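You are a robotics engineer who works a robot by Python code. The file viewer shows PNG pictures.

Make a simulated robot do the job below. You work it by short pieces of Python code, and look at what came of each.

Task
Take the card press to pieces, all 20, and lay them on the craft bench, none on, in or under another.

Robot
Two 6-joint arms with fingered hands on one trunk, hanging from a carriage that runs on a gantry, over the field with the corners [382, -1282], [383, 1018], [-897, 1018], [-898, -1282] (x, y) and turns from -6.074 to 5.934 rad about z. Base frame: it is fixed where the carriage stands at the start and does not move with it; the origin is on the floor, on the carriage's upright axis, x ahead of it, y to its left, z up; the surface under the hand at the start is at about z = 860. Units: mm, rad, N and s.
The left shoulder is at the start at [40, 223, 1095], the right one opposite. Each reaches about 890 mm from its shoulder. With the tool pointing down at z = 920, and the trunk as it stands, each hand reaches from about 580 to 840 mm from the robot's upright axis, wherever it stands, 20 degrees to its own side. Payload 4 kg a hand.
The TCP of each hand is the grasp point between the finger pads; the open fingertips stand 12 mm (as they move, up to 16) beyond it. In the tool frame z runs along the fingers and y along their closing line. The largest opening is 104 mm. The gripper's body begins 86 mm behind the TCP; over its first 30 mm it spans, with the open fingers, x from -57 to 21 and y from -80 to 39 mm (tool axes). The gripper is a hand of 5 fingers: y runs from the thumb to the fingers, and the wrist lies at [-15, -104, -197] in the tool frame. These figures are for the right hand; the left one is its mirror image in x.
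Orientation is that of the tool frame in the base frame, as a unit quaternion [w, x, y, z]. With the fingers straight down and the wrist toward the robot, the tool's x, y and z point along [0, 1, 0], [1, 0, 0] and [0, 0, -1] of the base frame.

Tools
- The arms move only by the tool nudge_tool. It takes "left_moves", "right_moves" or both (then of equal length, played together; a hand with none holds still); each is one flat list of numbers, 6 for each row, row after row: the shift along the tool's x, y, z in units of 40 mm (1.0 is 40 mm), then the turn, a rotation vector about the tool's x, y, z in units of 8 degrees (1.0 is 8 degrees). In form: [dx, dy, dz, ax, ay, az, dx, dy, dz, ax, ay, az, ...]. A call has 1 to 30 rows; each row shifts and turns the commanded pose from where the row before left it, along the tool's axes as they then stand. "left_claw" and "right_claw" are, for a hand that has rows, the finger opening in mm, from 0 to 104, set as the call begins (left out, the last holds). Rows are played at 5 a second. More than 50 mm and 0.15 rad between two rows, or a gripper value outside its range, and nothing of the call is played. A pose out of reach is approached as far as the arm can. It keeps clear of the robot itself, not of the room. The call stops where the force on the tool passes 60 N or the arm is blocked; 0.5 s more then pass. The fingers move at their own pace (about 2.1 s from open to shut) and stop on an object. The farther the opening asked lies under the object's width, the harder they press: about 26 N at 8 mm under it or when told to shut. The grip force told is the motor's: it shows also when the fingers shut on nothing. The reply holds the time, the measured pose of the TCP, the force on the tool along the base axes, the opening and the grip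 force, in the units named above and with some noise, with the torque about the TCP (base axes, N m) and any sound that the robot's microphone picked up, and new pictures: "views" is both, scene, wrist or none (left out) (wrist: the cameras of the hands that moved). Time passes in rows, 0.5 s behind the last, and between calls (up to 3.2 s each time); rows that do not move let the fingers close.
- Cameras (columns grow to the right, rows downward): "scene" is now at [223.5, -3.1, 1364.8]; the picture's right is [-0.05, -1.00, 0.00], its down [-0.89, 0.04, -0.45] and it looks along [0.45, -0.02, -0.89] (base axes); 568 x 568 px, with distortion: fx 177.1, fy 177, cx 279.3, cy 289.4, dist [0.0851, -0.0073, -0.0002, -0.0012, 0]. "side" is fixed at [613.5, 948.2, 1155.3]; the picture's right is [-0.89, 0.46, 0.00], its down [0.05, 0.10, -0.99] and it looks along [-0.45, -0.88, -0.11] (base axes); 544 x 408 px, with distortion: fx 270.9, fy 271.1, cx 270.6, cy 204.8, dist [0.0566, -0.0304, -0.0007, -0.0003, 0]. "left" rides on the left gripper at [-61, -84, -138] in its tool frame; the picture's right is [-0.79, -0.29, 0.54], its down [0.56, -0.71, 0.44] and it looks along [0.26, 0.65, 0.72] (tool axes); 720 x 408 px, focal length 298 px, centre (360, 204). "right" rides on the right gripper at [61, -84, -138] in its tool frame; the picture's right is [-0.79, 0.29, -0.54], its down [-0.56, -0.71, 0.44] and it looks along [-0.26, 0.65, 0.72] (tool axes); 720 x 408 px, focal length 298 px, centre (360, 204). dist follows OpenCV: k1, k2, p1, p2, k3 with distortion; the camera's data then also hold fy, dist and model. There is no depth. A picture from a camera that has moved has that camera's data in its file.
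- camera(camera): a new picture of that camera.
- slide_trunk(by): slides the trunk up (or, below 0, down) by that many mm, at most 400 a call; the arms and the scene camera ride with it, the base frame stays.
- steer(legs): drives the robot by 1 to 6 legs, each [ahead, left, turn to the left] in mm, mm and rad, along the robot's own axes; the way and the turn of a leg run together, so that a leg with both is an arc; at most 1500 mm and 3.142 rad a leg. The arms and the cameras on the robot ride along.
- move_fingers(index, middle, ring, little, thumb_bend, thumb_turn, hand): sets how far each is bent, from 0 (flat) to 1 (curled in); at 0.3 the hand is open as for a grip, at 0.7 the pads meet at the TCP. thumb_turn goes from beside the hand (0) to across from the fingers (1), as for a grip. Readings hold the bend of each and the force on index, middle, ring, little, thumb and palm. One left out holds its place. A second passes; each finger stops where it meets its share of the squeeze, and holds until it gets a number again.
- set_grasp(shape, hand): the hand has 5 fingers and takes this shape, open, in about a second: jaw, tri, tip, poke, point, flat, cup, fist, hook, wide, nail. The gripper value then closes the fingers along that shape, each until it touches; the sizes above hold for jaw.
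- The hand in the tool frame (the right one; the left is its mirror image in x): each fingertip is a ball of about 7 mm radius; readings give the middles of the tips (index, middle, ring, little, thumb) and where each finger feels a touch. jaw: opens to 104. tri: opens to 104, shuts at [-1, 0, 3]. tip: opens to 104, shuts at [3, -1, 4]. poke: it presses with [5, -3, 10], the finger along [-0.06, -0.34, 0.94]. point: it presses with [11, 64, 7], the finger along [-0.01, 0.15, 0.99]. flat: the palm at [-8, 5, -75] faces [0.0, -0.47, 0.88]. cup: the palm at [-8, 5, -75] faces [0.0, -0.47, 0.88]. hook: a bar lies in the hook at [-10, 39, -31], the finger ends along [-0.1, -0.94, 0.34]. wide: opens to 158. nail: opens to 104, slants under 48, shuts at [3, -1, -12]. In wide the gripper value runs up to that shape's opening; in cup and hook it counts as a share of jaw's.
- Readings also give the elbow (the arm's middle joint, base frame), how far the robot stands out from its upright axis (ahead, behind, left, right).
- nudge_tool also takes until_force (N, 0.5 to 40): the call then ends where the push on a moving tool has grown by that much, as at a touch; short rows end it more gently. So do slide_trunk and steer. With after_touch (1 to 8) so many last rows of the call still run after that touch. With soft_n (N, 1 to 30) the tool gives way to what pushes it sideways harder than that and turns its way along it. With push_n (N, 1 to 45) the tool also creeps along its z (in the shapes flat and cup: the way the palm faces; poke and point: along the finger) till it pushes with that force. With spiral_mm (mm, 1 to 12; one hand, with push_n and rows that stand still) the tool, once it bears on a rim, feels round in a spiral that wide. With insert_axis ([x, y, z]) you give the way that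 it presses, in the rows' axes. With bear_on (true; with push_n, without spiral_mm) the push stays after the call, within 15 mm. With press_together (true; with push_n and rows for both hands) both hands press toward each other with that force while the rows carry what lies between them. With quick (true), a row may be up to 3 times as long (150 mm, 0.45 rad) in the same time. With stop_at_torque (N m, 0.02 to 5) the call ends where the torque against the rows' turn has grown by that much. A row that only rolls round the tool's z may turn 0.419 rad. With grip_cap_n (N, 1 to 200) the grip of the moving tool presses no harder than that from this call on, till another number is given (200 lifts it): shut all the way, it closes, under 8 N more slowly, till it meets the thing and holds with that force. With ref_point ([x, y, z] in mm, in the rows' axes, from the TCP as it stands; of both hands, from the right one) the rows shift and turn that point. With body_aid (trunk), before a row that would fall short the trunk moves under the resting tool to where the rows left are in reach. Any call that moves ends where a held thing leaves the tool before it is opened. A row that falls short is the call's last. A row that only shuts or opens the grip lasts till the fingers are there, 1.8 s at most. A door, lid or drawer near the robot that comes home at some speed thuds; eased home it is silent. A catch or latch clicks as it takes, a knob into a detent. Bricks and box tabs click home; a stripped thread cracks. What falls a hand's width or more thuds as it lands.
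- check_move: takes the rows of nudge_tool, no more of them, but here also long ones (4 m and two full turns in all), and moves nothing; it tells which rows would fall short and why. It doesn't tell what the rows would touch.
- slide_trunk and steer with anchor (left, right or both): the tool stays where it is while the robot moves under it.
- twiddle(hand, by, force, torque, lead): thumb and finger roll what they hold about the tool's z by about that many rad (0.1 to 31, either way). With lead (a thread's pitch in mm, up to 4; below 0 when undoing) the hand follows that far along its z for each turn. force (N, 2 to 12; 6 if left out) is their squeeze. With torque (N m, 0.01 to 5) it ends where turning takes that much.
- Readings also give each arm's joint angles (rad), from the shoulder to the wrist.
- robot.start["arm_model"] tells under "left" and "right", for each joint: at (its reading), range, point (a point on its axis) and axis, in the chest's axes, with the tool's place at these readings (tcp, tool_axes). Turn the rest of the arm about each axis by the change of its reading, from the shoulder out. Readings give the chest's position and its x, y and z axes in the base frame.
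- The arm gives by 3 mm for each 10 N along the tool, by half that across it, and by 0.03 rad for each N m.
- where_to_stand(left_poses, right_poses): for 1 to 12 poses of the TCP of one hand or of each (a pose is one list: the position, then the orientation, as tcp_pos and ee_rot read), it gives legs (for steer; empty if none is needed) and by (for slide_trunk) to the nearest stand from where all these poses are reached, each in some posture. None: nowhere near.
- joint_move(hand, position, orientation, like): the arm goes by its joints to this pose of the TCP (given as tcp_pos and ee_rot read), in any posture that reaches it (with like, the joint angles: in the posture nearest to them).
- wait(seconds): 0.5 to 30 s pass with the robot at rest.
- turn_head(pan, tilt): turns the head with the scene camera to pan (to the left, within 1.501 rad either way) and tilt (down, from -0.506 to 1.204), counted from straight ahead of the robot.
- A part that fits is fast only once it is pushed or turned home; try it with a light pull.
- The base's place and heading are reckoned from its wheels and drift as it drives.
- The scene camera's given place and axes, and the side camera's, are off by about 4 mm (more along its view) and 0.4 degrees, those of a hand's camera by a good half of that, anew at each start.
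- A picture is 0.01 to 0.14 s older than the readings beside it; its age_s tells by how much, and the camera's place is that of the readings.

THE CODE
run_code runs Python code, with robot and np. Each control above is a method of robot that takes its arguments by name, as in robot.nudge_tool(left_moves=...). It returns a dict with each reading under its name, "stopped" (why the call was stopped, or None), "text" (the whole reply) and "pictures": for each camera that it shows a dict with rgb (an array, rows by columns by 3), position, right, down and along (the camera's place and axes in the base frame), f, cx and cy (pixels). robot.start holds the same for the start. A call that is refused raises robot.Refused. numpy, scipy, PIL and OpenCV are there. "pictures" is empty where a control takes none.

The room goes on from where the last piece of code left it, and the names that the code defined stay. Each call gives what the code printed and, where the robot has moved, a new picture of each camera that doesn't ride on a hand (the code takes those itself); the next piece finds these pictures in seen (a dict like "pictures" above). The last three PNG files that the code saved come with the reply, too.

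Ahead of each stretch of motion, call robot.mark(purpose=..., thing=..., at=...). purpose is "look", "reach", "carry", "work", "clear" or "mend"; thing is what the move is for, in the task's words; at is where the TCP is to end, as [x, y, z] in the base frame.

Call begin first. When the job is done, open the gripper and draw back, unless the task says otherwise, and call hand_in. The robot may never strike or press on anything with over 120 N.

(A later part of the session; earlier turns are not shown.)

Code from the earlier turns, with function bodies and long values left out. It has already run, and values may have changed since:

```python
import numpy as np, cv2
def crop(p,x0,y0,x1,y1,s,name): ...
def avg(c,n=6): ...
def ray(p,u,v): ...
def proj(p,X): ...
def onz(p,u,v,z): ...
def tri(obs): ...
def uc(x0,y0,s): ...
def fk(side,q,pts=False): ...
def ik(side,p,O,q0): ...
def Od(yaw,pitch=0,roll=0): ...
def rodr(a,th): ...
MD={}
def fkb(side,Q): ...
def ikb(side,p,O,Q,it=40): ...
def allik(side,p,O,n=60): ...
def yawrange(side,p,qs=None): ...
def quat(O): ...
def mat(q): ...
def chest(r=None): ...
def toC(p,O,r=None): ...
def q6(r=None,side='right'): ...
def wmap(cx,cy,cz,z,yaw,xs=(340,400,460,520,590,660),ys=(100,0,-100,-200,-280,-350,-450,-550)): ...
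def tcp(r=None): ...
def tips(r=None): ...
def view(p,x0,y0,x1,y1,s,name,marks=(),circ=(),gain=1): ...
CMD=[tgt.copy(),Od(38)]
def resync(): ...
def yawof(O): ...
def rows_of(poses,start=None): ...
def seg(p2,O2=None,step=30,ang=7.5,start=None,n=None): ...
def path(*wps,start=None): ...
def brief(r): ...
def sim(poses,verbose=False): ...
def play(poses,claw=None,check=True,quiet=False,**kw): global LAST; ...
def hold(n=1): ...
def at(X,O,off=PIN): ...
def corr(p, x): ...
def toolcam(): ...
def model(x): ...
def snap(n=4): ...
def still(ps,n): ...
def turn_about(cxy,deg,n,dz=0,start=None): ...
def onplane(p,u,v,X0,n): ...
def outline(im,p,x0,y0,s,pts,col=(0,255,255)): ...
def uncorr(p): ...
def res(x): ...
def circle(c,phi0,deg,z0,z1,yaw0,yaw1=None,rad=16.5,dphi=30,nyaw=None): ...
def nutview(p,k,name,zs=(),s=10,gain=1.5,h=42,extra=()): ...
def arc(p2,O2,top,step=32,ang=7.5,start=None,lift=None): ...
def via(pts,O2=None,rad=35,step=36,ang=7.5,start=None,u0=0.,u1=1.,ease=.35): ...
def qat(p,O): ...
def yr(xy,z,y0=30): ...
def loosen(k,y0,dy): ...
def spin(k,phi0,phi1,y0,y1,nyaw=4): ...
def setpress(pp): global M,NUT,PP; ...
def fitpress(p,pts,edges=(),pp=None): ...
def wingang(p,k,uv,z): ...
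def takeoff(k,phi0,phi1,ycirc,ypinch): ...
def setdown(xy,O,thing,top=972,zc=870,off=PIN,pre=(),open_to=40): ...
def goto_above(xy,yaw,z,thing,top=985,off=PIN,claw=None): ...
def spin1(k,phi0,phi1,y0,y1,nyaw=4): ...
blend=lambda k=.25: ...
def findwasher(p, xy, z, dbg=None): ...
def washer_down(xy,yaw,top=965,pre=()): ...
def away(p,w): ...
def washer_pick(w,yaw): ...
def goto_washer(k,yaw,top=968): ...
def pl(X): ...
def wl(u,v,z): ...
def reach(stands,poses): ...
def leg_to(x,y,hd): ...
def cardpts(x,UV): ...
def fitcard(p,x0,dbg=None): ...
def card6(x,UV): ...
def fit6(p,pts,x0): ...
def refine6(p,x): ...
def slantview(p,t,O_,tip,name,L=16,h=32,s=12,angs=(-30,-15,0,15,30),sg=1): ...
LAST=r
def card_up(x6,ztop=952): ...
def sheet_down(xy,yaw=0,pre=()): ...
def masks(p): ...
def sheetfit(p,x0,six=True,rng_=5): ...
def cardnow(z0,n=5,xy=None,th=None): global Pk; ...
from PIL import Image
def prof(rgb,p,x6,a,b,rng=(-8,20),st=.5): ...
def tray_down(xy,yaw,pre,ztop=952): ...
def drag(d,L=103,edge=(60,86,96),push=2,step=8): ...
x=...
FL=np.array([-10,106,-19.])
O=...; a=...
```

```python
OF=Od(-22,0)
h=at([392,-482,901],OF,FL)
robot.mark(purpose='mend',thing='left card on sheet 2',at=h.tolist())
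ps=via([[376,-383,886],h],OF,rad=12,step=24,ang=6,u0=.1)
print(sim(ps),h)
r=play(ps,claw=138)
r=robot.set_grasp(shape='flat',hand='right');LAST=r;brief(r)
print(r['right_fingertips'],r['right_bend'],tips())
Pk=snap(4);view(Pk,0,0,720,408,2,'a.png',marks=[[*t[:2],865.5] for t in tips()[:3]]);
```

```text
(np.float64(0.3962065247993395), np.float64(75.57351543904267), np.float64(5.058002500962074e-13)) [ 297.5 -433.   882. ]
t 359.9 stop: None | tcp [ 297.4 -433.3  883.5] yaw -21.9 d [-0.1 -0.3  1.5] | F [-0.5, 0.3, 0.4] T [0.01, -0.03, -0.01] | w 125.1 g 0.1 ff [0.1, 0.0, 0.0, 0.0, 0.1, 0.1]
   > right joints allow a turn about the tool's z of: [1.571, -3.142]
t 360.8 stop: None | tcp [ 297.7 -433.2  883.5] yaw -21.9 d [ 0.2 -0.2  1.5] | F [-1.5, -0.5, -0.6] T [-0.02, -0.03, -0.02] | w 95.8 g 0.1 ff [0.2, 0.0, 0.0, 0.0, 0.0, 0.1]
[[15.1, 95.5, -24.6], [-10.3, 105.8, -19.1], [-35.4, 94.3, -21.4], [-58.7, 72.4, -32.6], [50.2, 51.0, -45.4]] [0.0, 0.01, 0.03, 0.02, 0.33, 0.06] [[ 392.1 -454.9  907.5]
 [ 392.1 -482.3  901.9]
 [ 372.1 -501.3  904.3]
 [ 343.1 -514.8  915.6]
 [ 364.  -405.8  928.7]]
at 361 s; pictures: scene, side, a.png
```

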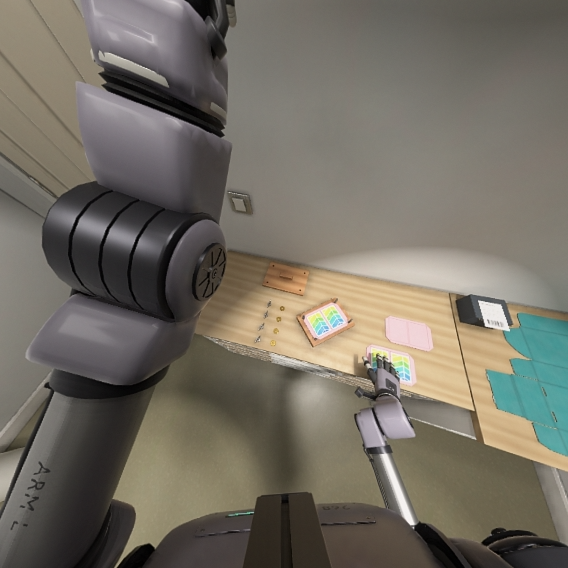

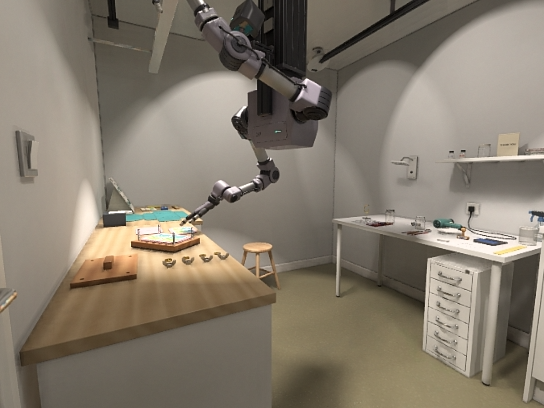

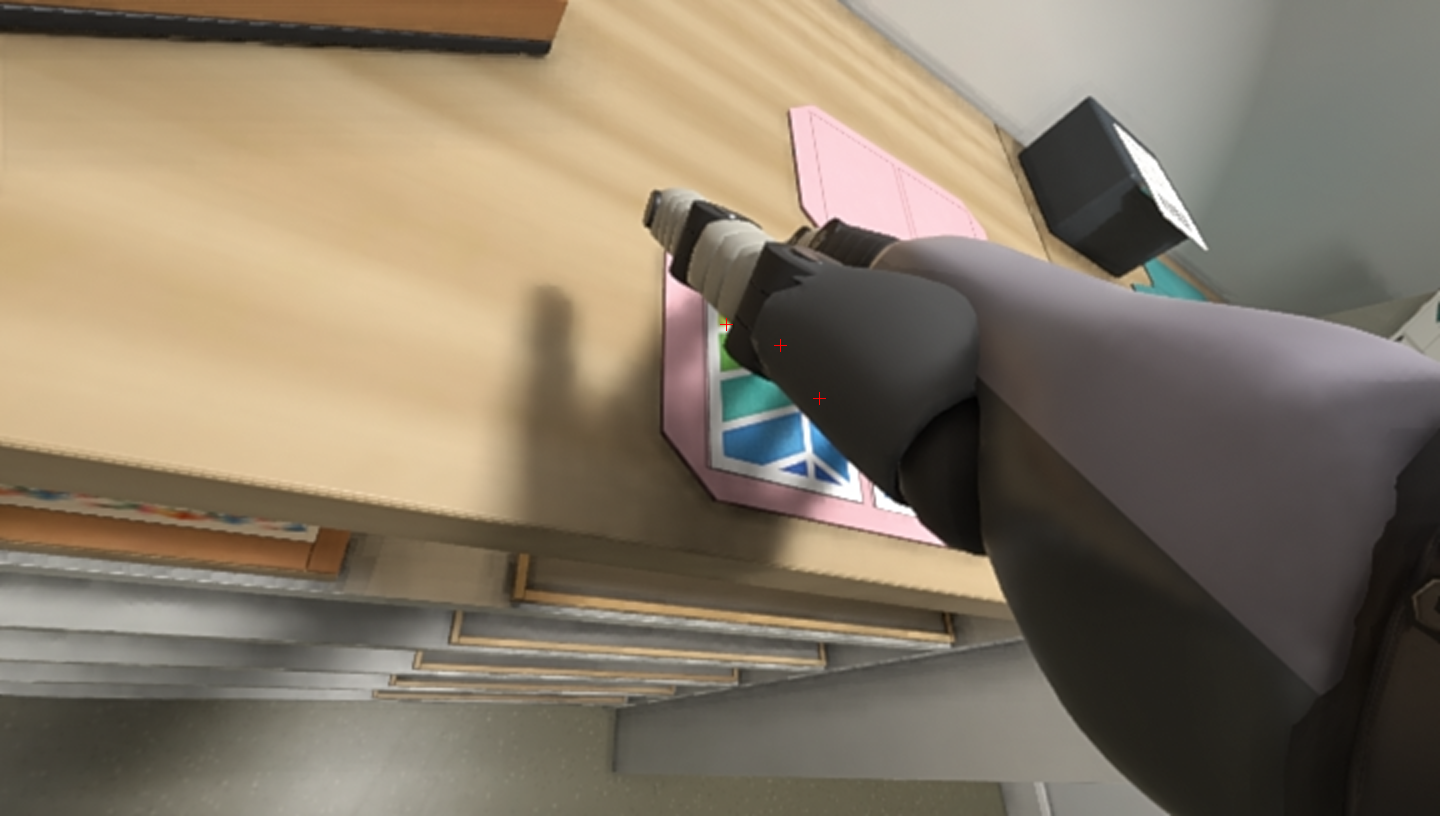

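```python
robot.mark(purpose='reach',thing='left card on sheet 2',at=[297.5,-433,851])
r=play(path(([297.5,-433,858],None,12),([297.5,-433,854],None,4),([297.5,-433,850.5],None,1.8)))
print(LAST['right_fingertips'],tips())
P0=snap(4)
if r['right_finger forces'][1]>.8:
    robot.mark(purpose='carry',thing='left card of sheet 2',at=[297.5,-330,848])
    r=play(path((CMD[0]+[0,3,0],None,3),(CMD[0]+[0,18,0],None,5)))
    print(LAST['right_fingertips'],tips())
Pk=snap(4)
Image.fromarray(np.vstack([view(P0,280,120,520,300,4,None,gain=1.3),view(Pk,280,120,520,300,4,None,gain=1.3)])).save('a.png')
```

```text
t 362.5 stop: None | tcp [ 296.7 -432.8  851.1] yaw -21.9 d [-0.8  0.2  0.6] | F [-0.5, 0.2, 1.0] T [-0.02, -0.01, 0.01] | w 0.1 g 0.0 ff [0.0, 0.6, 0.0, 0.0, 0.0, 0.0]
   > right_touch: [-, [-10.5, 105.4, -14.0], -, -, -]
   > right joints allow a turn about the tool's z of: [1.745, -3.142]
[[15.1, 96.2, -25.5], [-10.3, 105.6, -20.2], [-34.6, 97.5, -23.8], [-58.7, 72.4, -32.6], [41.4, 56.4, -46.8]] [[ 391.7 -454.7  876.2]
 [ 391.  -481.7  870.8]
 [ 374.4 -501.3  874.4]
 [ 342.2 -514.3  883.3]
 [ 364.6 -415.5  897.7]]
at 363 s; pictures: scene, side, a.png
```

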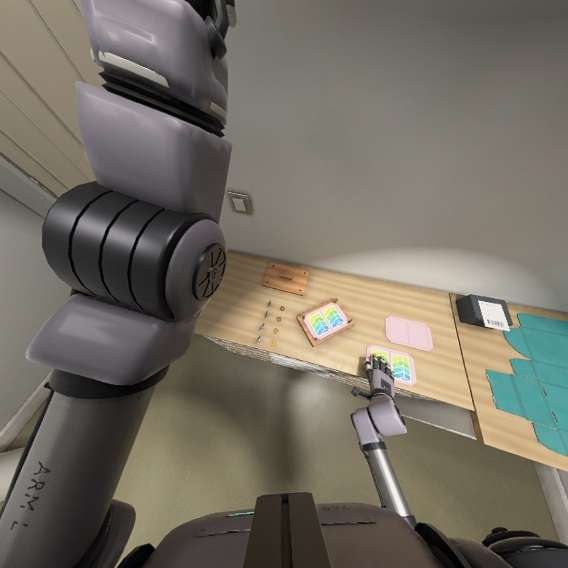

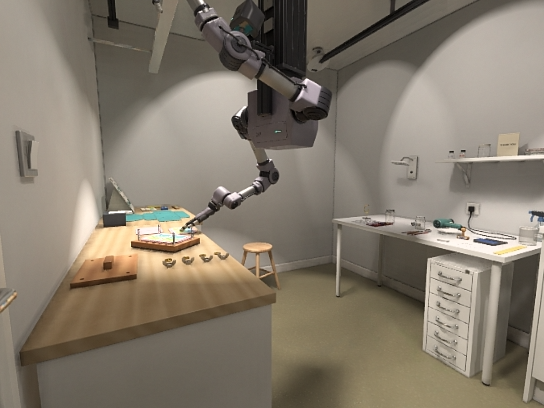

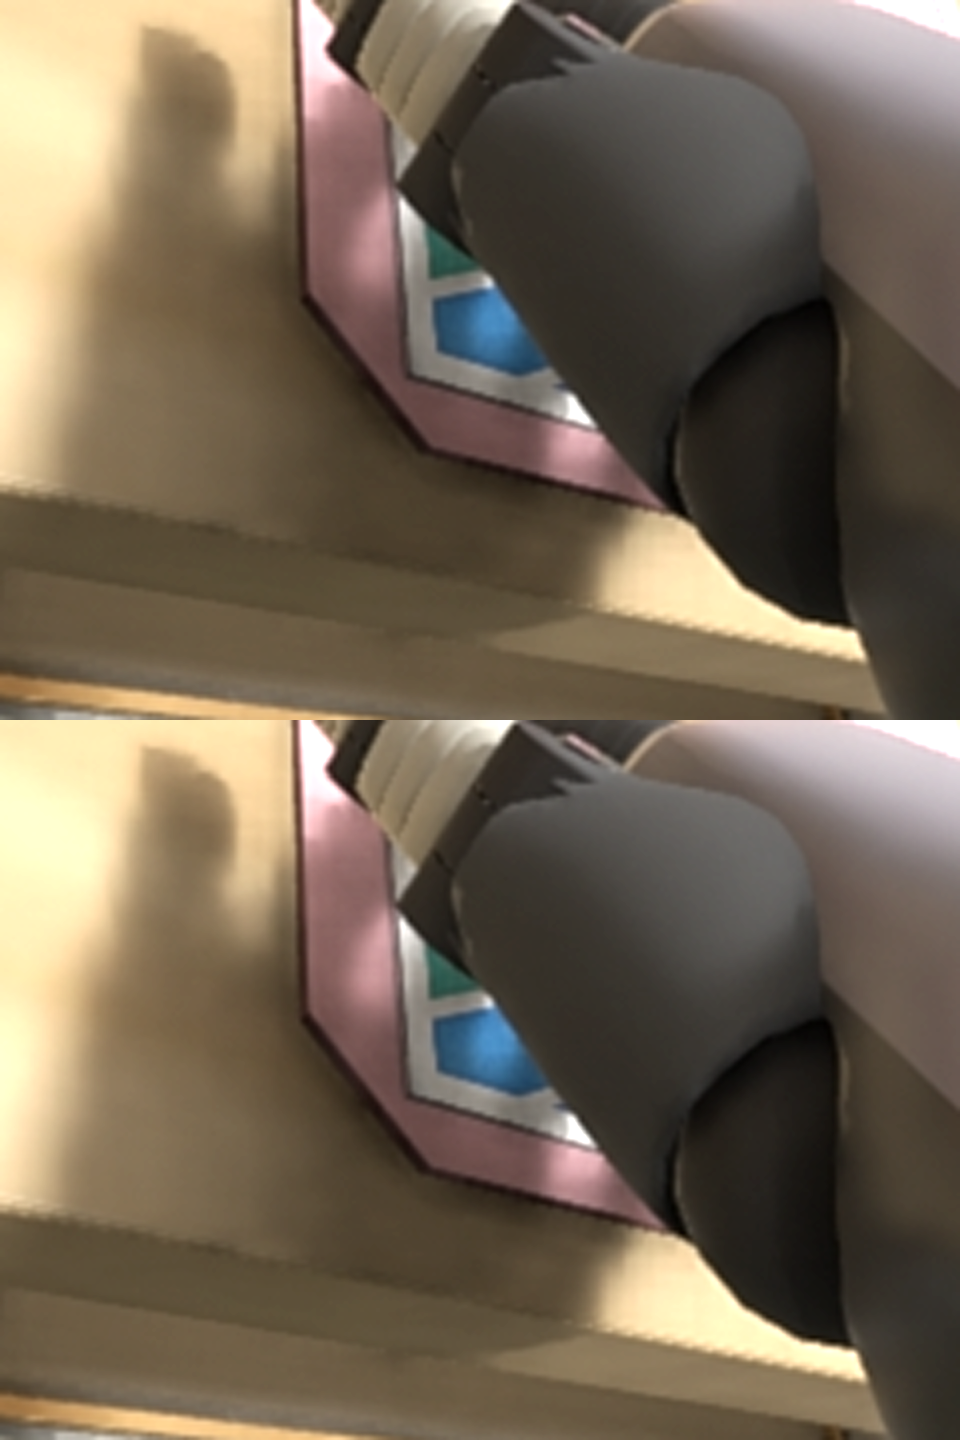

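```python
robot.mark(purpose='carry',thing='left card of sheet 2',at=[297.5,-330,846])
r=play(path((CMD[0]+[0,0,-2],None,3),(CMD[0]+[0,3,-2.3],None,3),(CMD[0]+[0,18,-2.3],None,5)))
print(LAST['right_fingertips'],tips())
Pk=snap(4)
Image.fromarray(np.vstack([view(P0,280,120,520,300,4,None,gain=1.3),view(Pk,280,120,520,300,4,None,gain=1.3)])).save('a.png')
ps=avg('scene',8); crop(ps,330,310,450,410,8,'c.png')
```

```text
t 364.2 stop: None | tcp [ 297.  -414.9  849.6] yaw -21.9 d [-0.5  0.1  1.4] | F [0.6, -0.8, 2.2] T [-0.13, -0.22, -0.07] | w 0.1 g 0.1 ff [0.1, 2.7, 0.0, 0.0, 0.1, 0.0]
   > right_touch: [-, [-10.1, 106.2, -15.5], -, -, -]
   > right joints allow a turn about the tool's z of: [1.745, -2.967]
[[15.1, 96.2, -25.5], [-10.3, 105.6, -20.2], [-34.6, 97.5, -23.8], [-59.1, 71.8, -33.4], [40.2, 55.5, -47.2]] [[ 391.9 -436.8  875.1]
 [ 391.2 -463.8  869.7]
 [ 374.6 -483.4  873.3]
 [ 341.6 -496.6  882.8]
 [ 363.5 -398.4  896.9]]
at 364 s; pictures: scene, side, a.png, c.png
```

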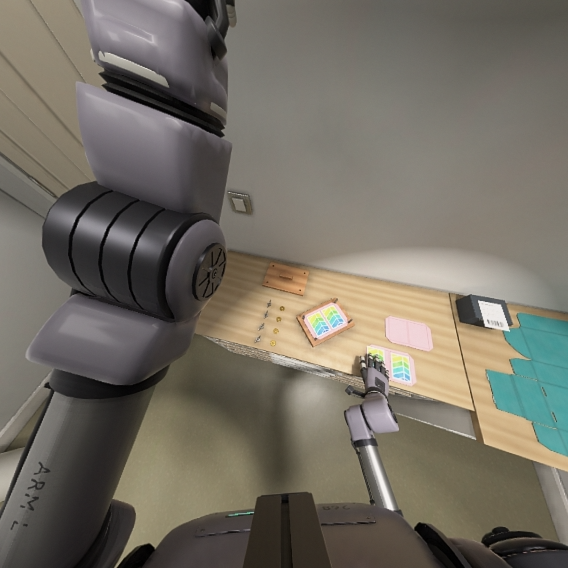

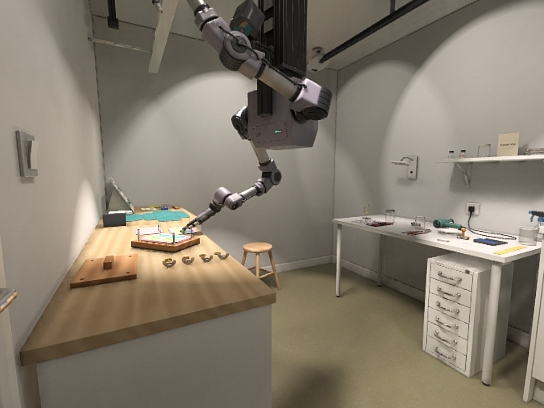

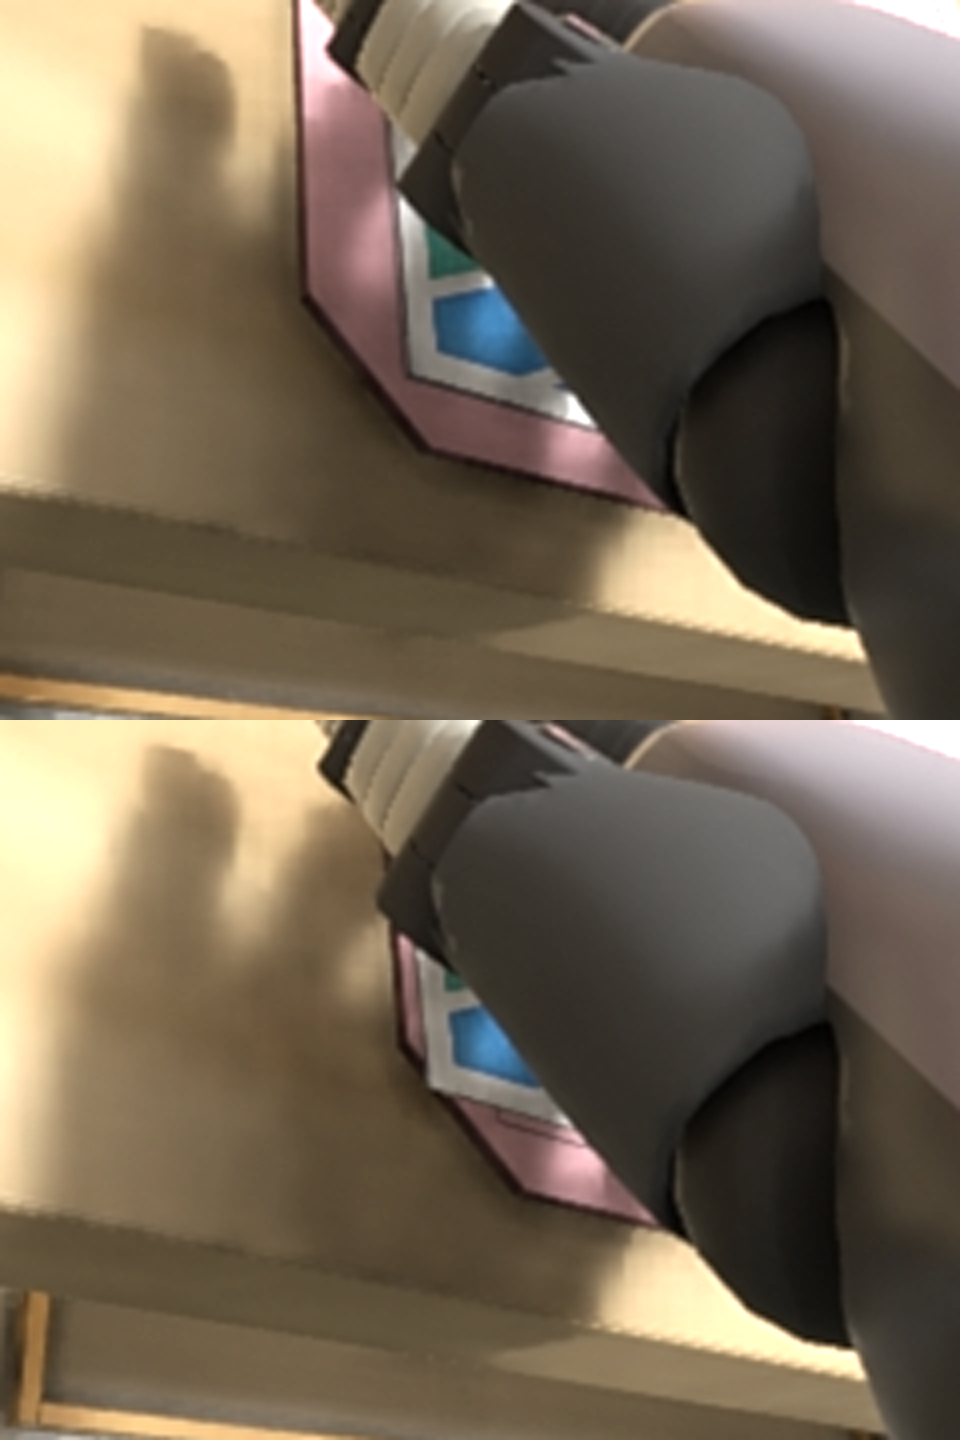

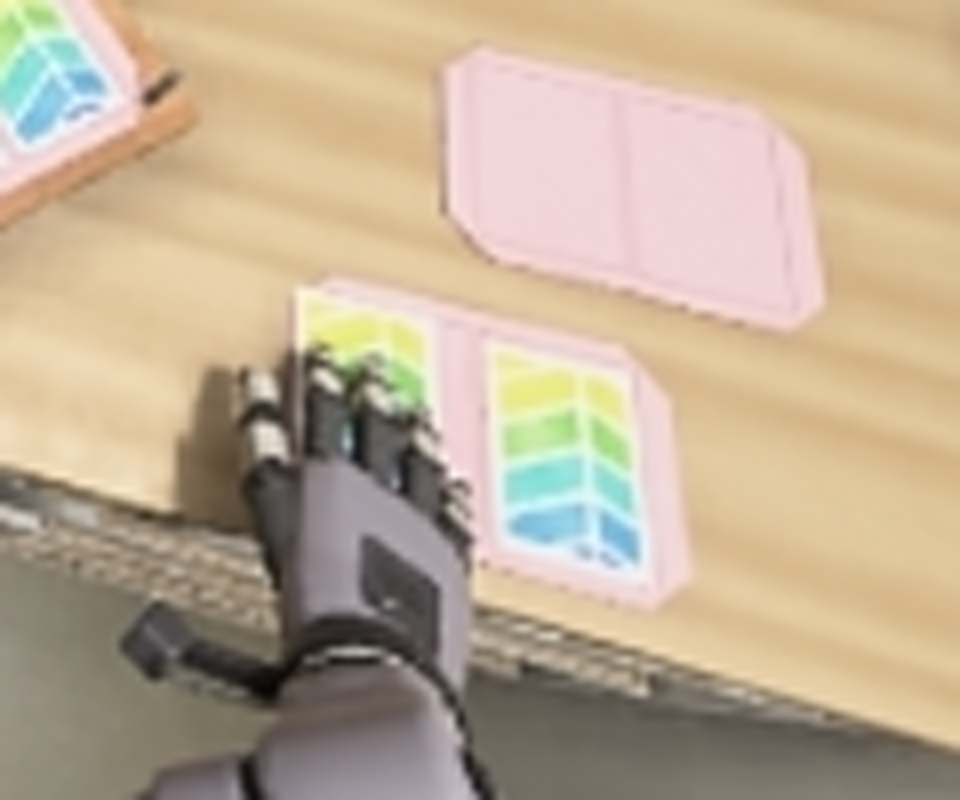

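```python
def slide(d,L,prof_s,prof_z,step=9,**kw):
    d=np.array([*d,0.]);d/=np.linalg.norm(d);p0=CMD[0].copy();O=CMD[1]
    S=np.r_[3.5,np.linspace(3.5+step*.8,L-3.5,int(np.ceil((L-7-step*.8)/step))+1),L]
    return [(p0+d*s+[0,0,np.interp(s,prof_s,prof_z)],O) for s in S]
r=play(slide((0,1),92,[0,35,50,72,80],[0,0,-1,-1.8,-3]))
print(LAST['right_fingertips'],tips())
Pk=snap(4);view(Pk,0,0,720,408,2,'a.png');
ps=avg('scene',8); crop(ps,320,310,450,410,8,'c.png')
```

```text
t 366.0 stop: None | tcp [ 297.4 -366.7  849.4] yaw -22.0 d [ -0.1 -43.7   4.2] | F [0.2, -0.2, 3.4] T [-0.15, -0.33, -0.09] | w 0.1 g 0.2 ff [0.0, 3.1, 0.0, 0.0, 0.0, 0.0]
   > right_touch: [-, [-9.6, 105.8, -14.1], -, -, -]
   > right hand out of reach, approached as far as the arm can: row 7 (row 7: the arm would meet the robot's body; short by 4.0 mm and 0.0 rad)
   > right joints allow a turn about the tool's z of: [0.0, -2.967]
[[15.1, 96.2, -25.5], [-10.3, 105.6, -20.2], [-34.6, 97.5, -23.8], [-58.3, 73.4, -32.9], [40.2, 55.5, -47.2]] [[ 392.1 -388.7  875.3]
 [ 391.4 -415.8  870.1]
 [ 374.7 -435.3  873.7]
 [ 343.5 -448.2  882.7]
 [ 363.7 -350.1  896.8]]
at 366 s; pictures: scene, side, a.png, c.png
```

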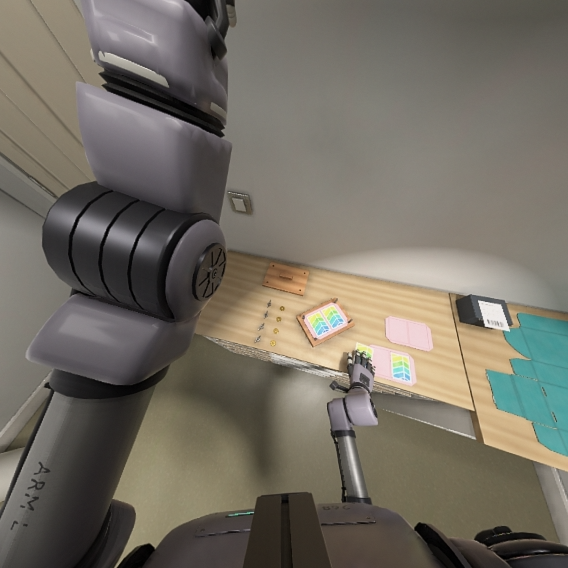

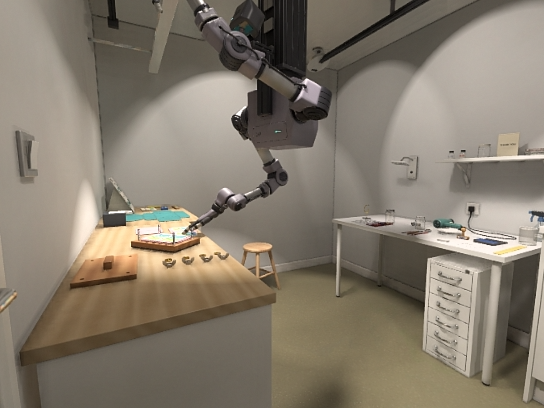

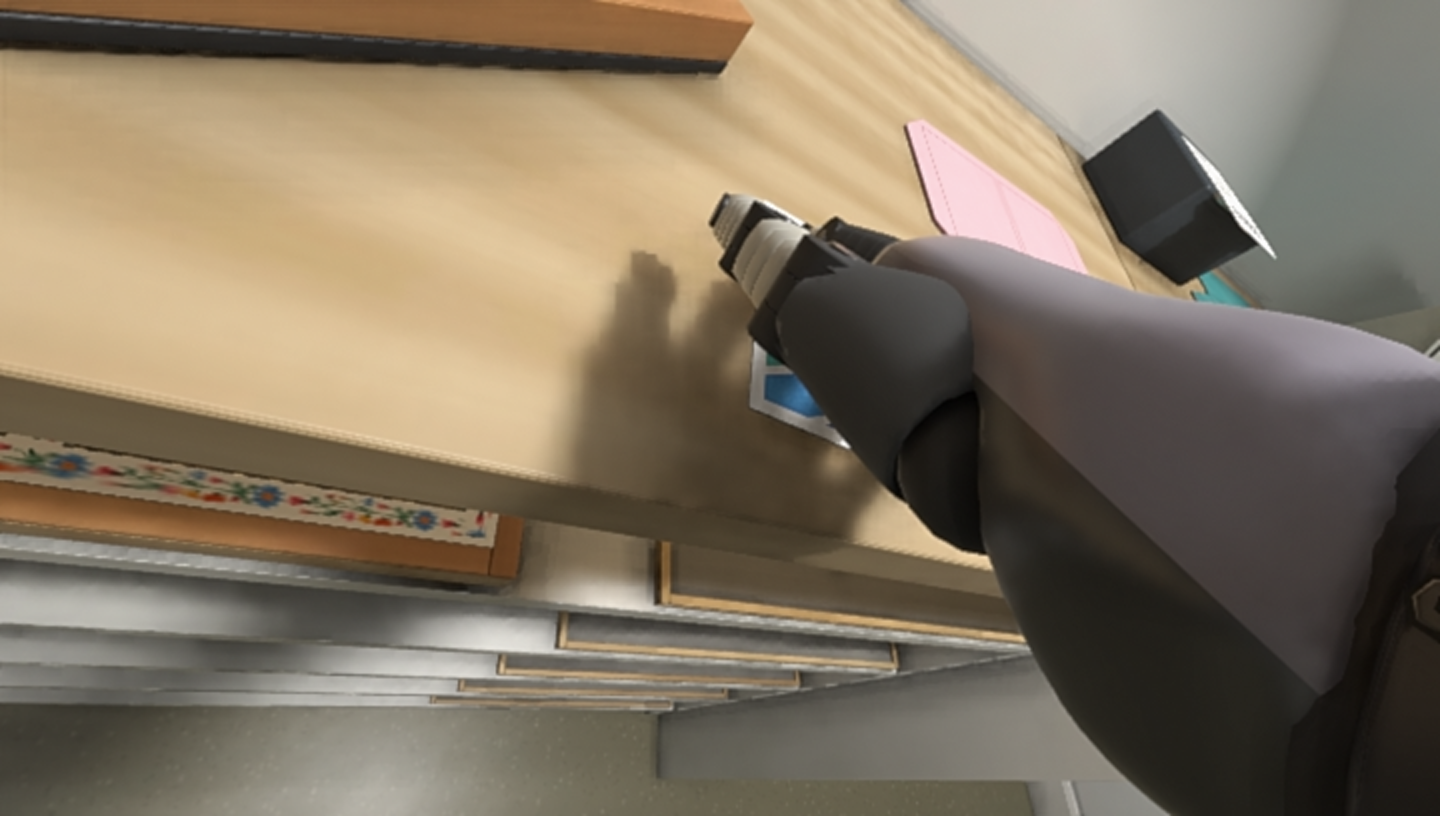

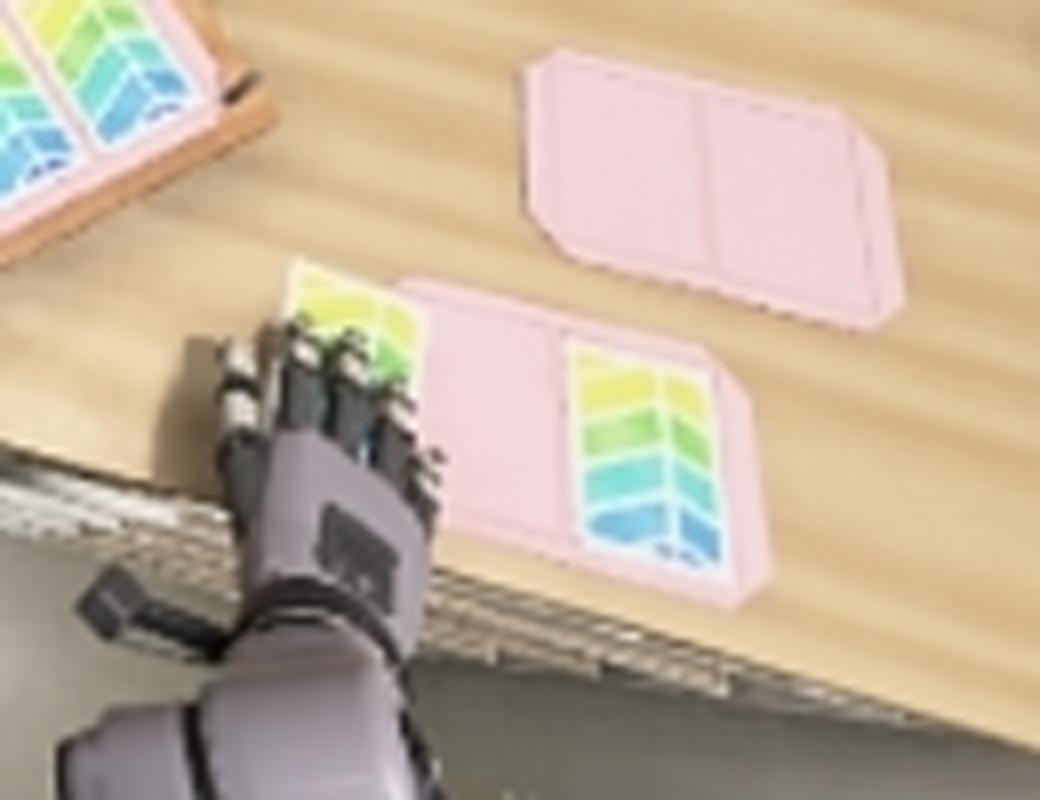

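```python
resync();CMD[0][2]-=1.2;CMD[1]=Od(-22,0)
F0=CMD[0]+CMD[1]@FL;print(F0)
def fslide(F0,F1,y0,y1,prof_s,prof_z,step=9):
    F0=np.array(F0,float);d=np.array([*F1,F0[2]])-F0;L=np.linalg.norm(d);d/=L
    S=np.r_[3.5,np.linspace(3.5+step*.8,L-3.5,int(np.ceil((L-7-step*.8)/step))+1),L]
    out=[]
    for s in S:
        O=Od(y0+(y1-y0)*s/L,0);out.append((at(F0+d*s+[0,0,np.interp(s,prof_s,prof_z)],O,FL),O))
    return out
def chk(ps):
    out=[];st=tuple(CMD)
    k=max(1,int(np.ceil(len(ps)/30)));q=ps[k-1::k]
    if len(ps)%k: q=q[:29]+[ps[-1]]
    t=robot.check_move(right_moves=rows_of(q))['text'].split('\n')[0]
    return t
for y1 in (-15,-10,-5,0):
    ps=fslide(F0,(396,-366),-22,y1,[0,22,30],[0,-.8,-2.2]);print(y1,sim(ps),chk(ps))
```

```text
[ 391.9 -415.7  867.2]
-15 (np.float64(0.13212550804906942), np.float64(60.49796598400697), np.float64(2.9046905683235765e-13)) right hand would fall short: row 2, 3, 4, 5, 6 (row 2: the arm would meet the robot's body; short by 5.0 mm and 0.017 rad; another posture of the arm reaches the last pose; with body_aid the robot looks for a place from which the rows are in reach)
-10 (np.float64(0.18198385867975225), np.float64(62.31229023116707), np.float64(5.120806788387373e-13)) right hand would fall short: row 2, 3, 4, 5, 6 (row 2: the arm would meet the robot's body; short by 4.0 mm and 0.035 rad; no clear posture reaches the last pose from here; it does with the tool turned by [0.052, 0.262, 0.0] rad about the base axes; with body_aid the robot looks for a place from which the rows are in reach)
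-5 (np.float64(0.2328313674245695), np.float64(63.33982075948897), np.float64(2.7744070726219147e-13)) right hand would fall short: row 2, 3 (row 2: the arm would meet the robot's body; short by 3.0 mm and 0.035 rad; another posture of the arm reaches the last pose; with body_aid the robot looks for a place from which the rows are in reach)
0 (np.float64(0.2382330151756787), np.float64(63.972052918059774), np.float64(3.159587838657319e-13)) every row is in reach
at 366 s; pictures: scene, side
```

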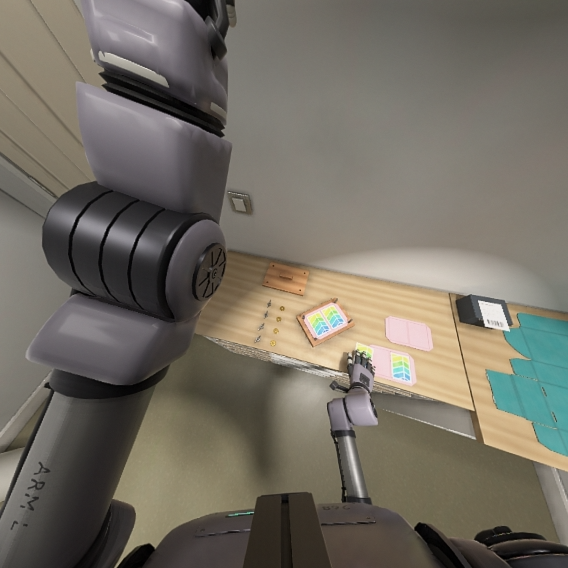

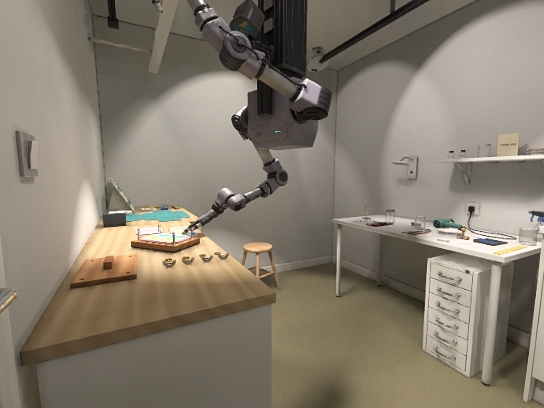

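```python
print(robot.check_move(right_moves=[0]*6)['text']); print(tips(),CMD[0])
ps=fslide(F0,(396,-364),-22,0,[0,22,30],[0,-.8,-2.0],step=8);c=chk(ps);print(c)
if c.startswith('every'):
    robot.mark(purpose='carry',thing='left card of sheet 2',at=ps[-1][0].tolist())
    r=play(ps)
    print(LAST['right_fingertips'],tips())
    Pk=snap(4);view(Pk,0,0,720,408,2,'a.png');
    ps=avg('scene',8); crop(ps,320,310,450,410,8,'c.png')
```

```text
every row is in reach
right fingertips at the last pose, as now bent (base frame): [[391.0, -387.0, 871.0], [391.0, -414.0, 866.0], [374.0, -434.0, 870.0], [342.0, -447.0, 880.0], [364.0, -348.0, 894.0]]
[[ 392.1 -388.7  875.3]
 [ 391.4 -415.8  870.1]
 [ 374.7 -435.3  873.7]
 [ 343.5 -448.2  882.7]
 [ 363.7 -350.1  896.8]] [ 297.4 -366.7  848.2]
every row is in reach
t 367.9 stop: None | tcp [ 290.6 -353.8  847.4] yaw -0.2 d [0.6 0.2 1.2] | F [0.2, -1.4, 3.7] T [-0.03, -0.34, -0.17] | w 0.1 g 0.1 ff [0.0, 3.4, 0.0, 0.1, 0.0, 0.0]
   > right_touch: [-, [-10.4, 106.3, -15.2], -, -, -]
   > right joints allow a turn about the tool's z of: [0.175, -2.618]
[[15.1, 96.2, -25.5], [-10.3, 105.6, -20.2], [-34.6, 97.5, -23.8], [-59.0, 72.0, -32.7], [40.2, 55.5, -47.2]] [[ 386.6 -339.   873.7]
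 [ 396.  -364.5  868.5]
 [ 387.7 -388.7  872.1]
 [ 362.1 -413.   880.9]
 [ 345.9 -313.7  895. ]]
at 368 s; pictures: scene, side, a.png, c.png
```

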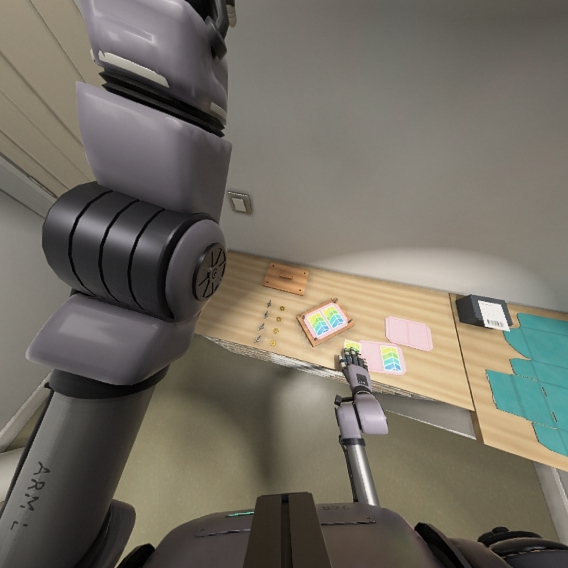

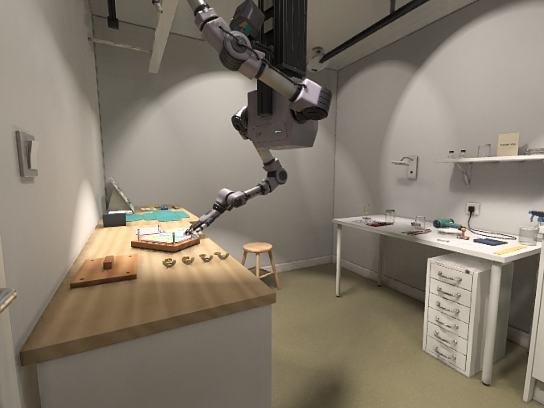

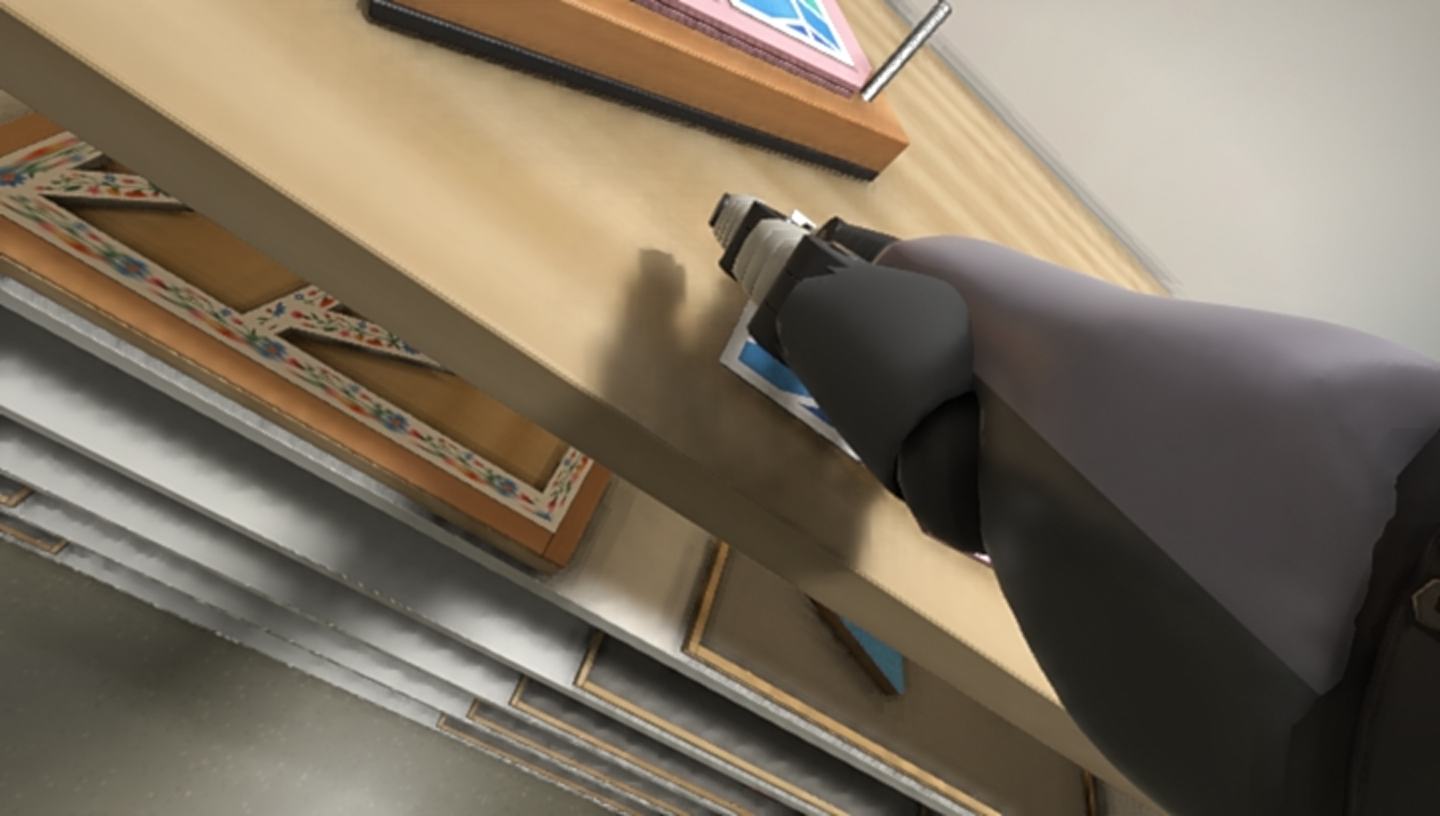

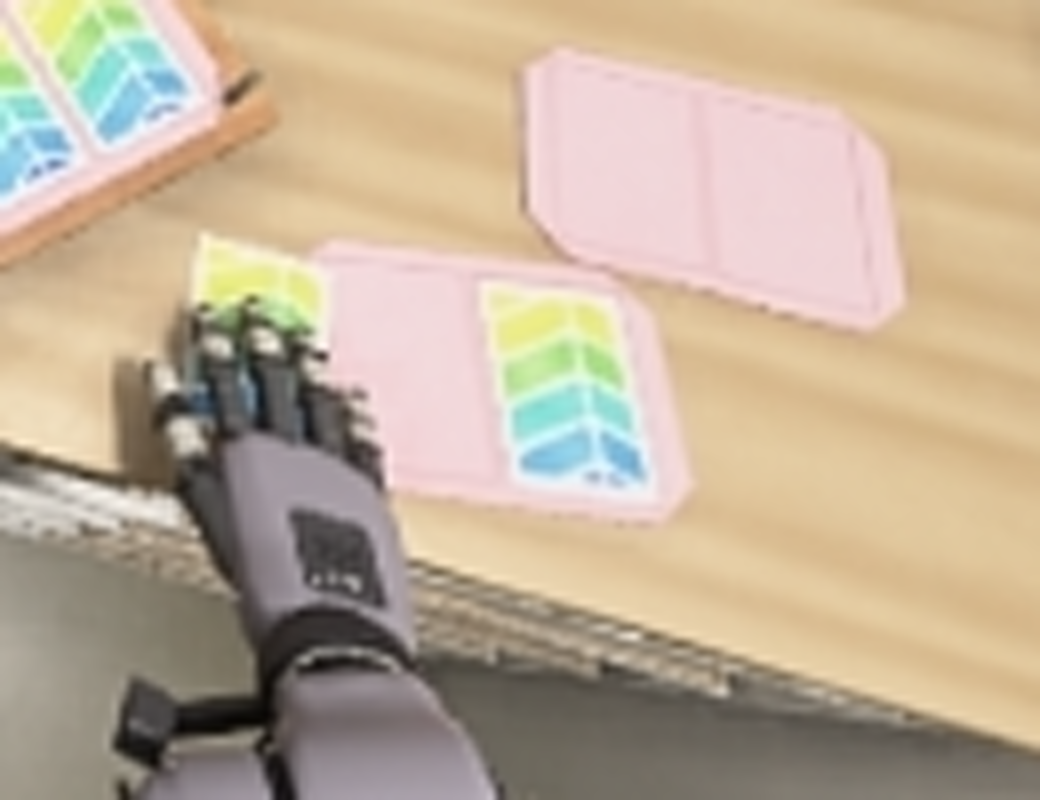

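```python
SOFF=np.array([0.,0.])
def topview(p,x0,x1,y0,y1,z=863.5,s=2.5,name=None,grid=50,polys=(),gain=1,off=None):
    off=SOFF if off is None else off
    xs=np.arange(x1,x0,-1/s);ys=np.arange(y1,y0,-1/s);X,Y=np.meshgrid(xs,ys,indexing='ij')
    W=np.c_[X.ravel()+off[0],Y.ravel()+off[1],np.full(X.size,z)]
    uv=proj(p,W);bad=((W-p['position'])@p['along'])<10;uv[bad]=-9
    uv=uv.reshape(*X.shape,2).astype(np.float32)
    im=cv2.remap(p['rgb'],uv[...,0],uv[...,1],cv2.INTER_CUBIC);im=np.clip(im*float(gain),0,255).astype(np.uint8)
    tp=lambda x,y:(int(round((y1-y)*s)),int(round((x1-x)*s)))
    if grid:
        for x in np.arange(np.ceil(x0/grid)*grid,x1,grid):
            cv2.putText(im,'%d'%x,(2,tp(x,0)[1]+4),0,.45,(0,0,255),1)
            for y in np.arange(np.ceil(y0/grid)*grid,y1,grid): cv2.drawMarker(im,tp(x,y),(0,0,255),cv2.MARKER_CROSS,7,1)
        for y in np.arange(np.ceil(y0/grid)*grid,y1,grid): cv2.putText(im,'%d'%y,(tp(0,y)[0]-18,12),0,.45,(0,0,255),1)
    for P_ in polys: cv2.polylines(im,[np.array([tp(*q[:2]) for q in P_],np.int32)],True,(255,0,0),1)
    if name: Image.fromarray(im).save(name)
    return im
SH=np.array([(-92,-41),(-92,41),(-71,62),(71,62),(92,41),(92,-41),(71,-62),(-71,-62)],float)
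CD=np.array([(-35,-50),(-35,50),(35,50),(35,-50)],float)
def poly(S,x,y,deg):
    a=np.radians(deg);return S@np.array([[np.cos(a),np.sin(a)],[-np.sin(a),np.cos(a)]])+[x,y]
ps=avg('scene',16)
topview(ps,270,640,-740,-250,name='c.png',polys=[poly(SH,533,-600,-90),poly(SH,378.7,-521.3,-89.7),tips()[[0,1,2,3],:2]]);
Pk=snap(8)
print([onz(Pk,u/2,v/2,862).round(1) for u,v in [(720,362),(797,209),(860,462),(985,558)]])
```

```text
[array([ 335.2, -332.6,  862. ]), array([ 437.9, -337.1,  862. ]), array([ 336.4, -391.3,  862. ]), array([ 334.8, -453.3,  862. ])]
at 368 s; pictures: c.png
```

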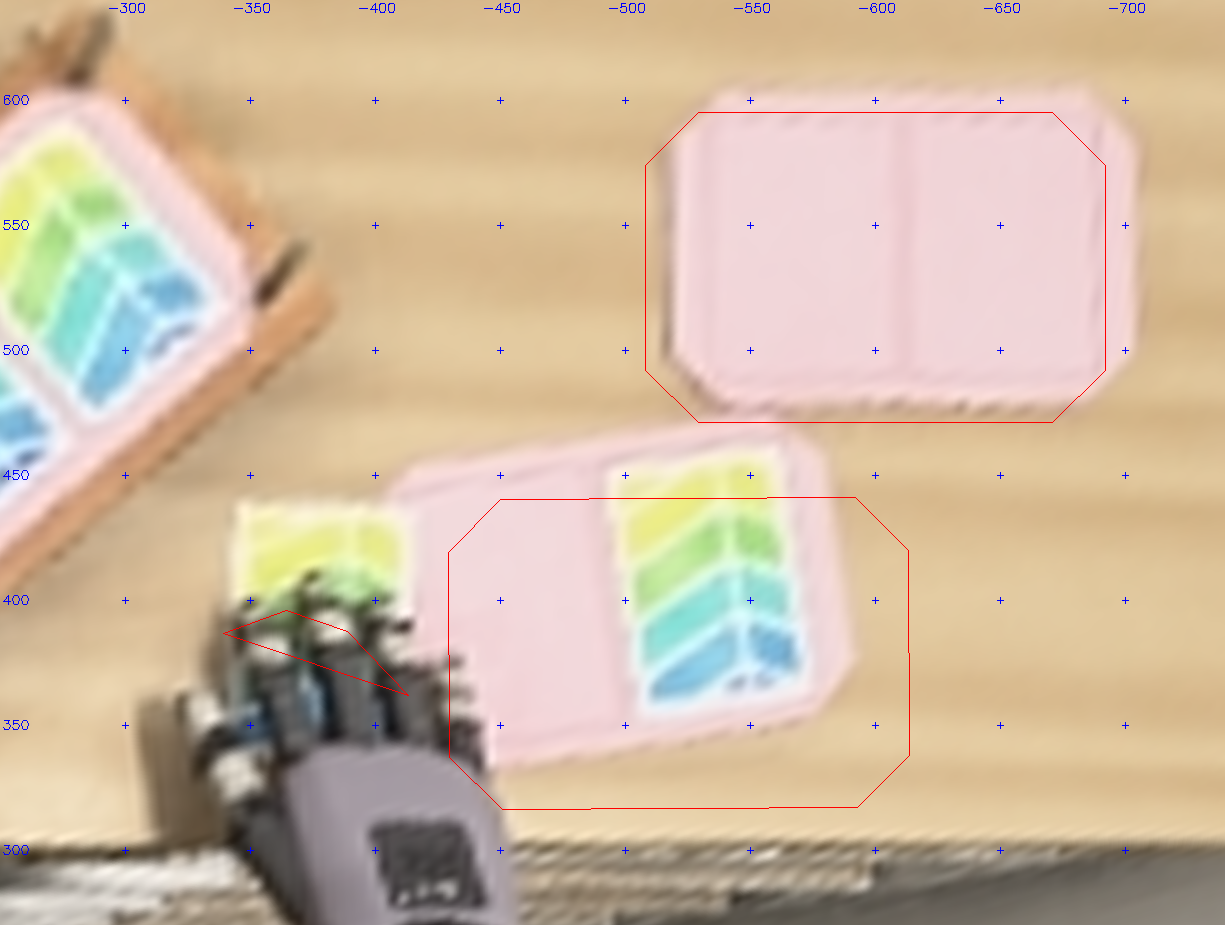

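```python
SOFF=np.array([6.,-10.])
def fp(x,y,z,yaw): O=Od(yaw,0);return (at([x,y,z],O,FL),O)
F0=CMD[0]+CMD[1]@FL;print(F0);z=F0[2]
a=[fp(396,-364,z+3.5,0),fp(396,-361,z+7,1.5),fp(395,-352,z+8,5),fp(394,-345,z+6,8),fp(394,-343,z+3,9),fp(394,-343,z+.8,9),fp(394,-343,z+.6,9)]
b=fslide([394,-343,z+.6],(384,-315),9,16,[0,99],[0,0],step=7)
c=chk(a+b);print(c,sim(a+b))
if c.startswith('every'):
    robot.mark(purpose='mend',thing='left card of sheet 2',at=b[-1][0].tolist())
    r=play(a+b)
    print(tips())
    Pk=snap(4);view(Pk,0,0,720,408,2,'a.png');
    ps=avg('scene',8); topview(ps,270,640,-740,-230,name='c.png',polys=[poly(SH,533,-600,-90),poly(SH,396,-486,-81)]);
```

```text
[ 396.  -364.   865.2]
every row is in reach (np.float64(0.2924782791377784), np.float64(71.92178359721129), np.float64(4.087769006284065e-13))
t 371.0 stop: None | tcp [ 279.3 -333.5  847.1] yaw 15.8 d [-0.   1.1  0.3] | F [0.1, -0.5, 2.0] T [0.07, -0.14, -0.04] | w 0.1 g 0.0 ff [0.1, 1.6, 0.1, 0.1, 0.1, 0.0]
   > right_touch: [-, [-8.9, 106.8, -13.3], -, -, -]
   > right joints allow a turn about the tool's z of: [0.175, -2.269]
[[ 367.7 -292.8  872.7]
 [ 385.  -313.8  867.2]
 [ 382.6 -340.2  870.8]
 [ 364.7 -370.7  879.7]
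 [ 321.7 -279.8  894.4]]
at 371 s; pictures: scene, side, a.png, c.png
```

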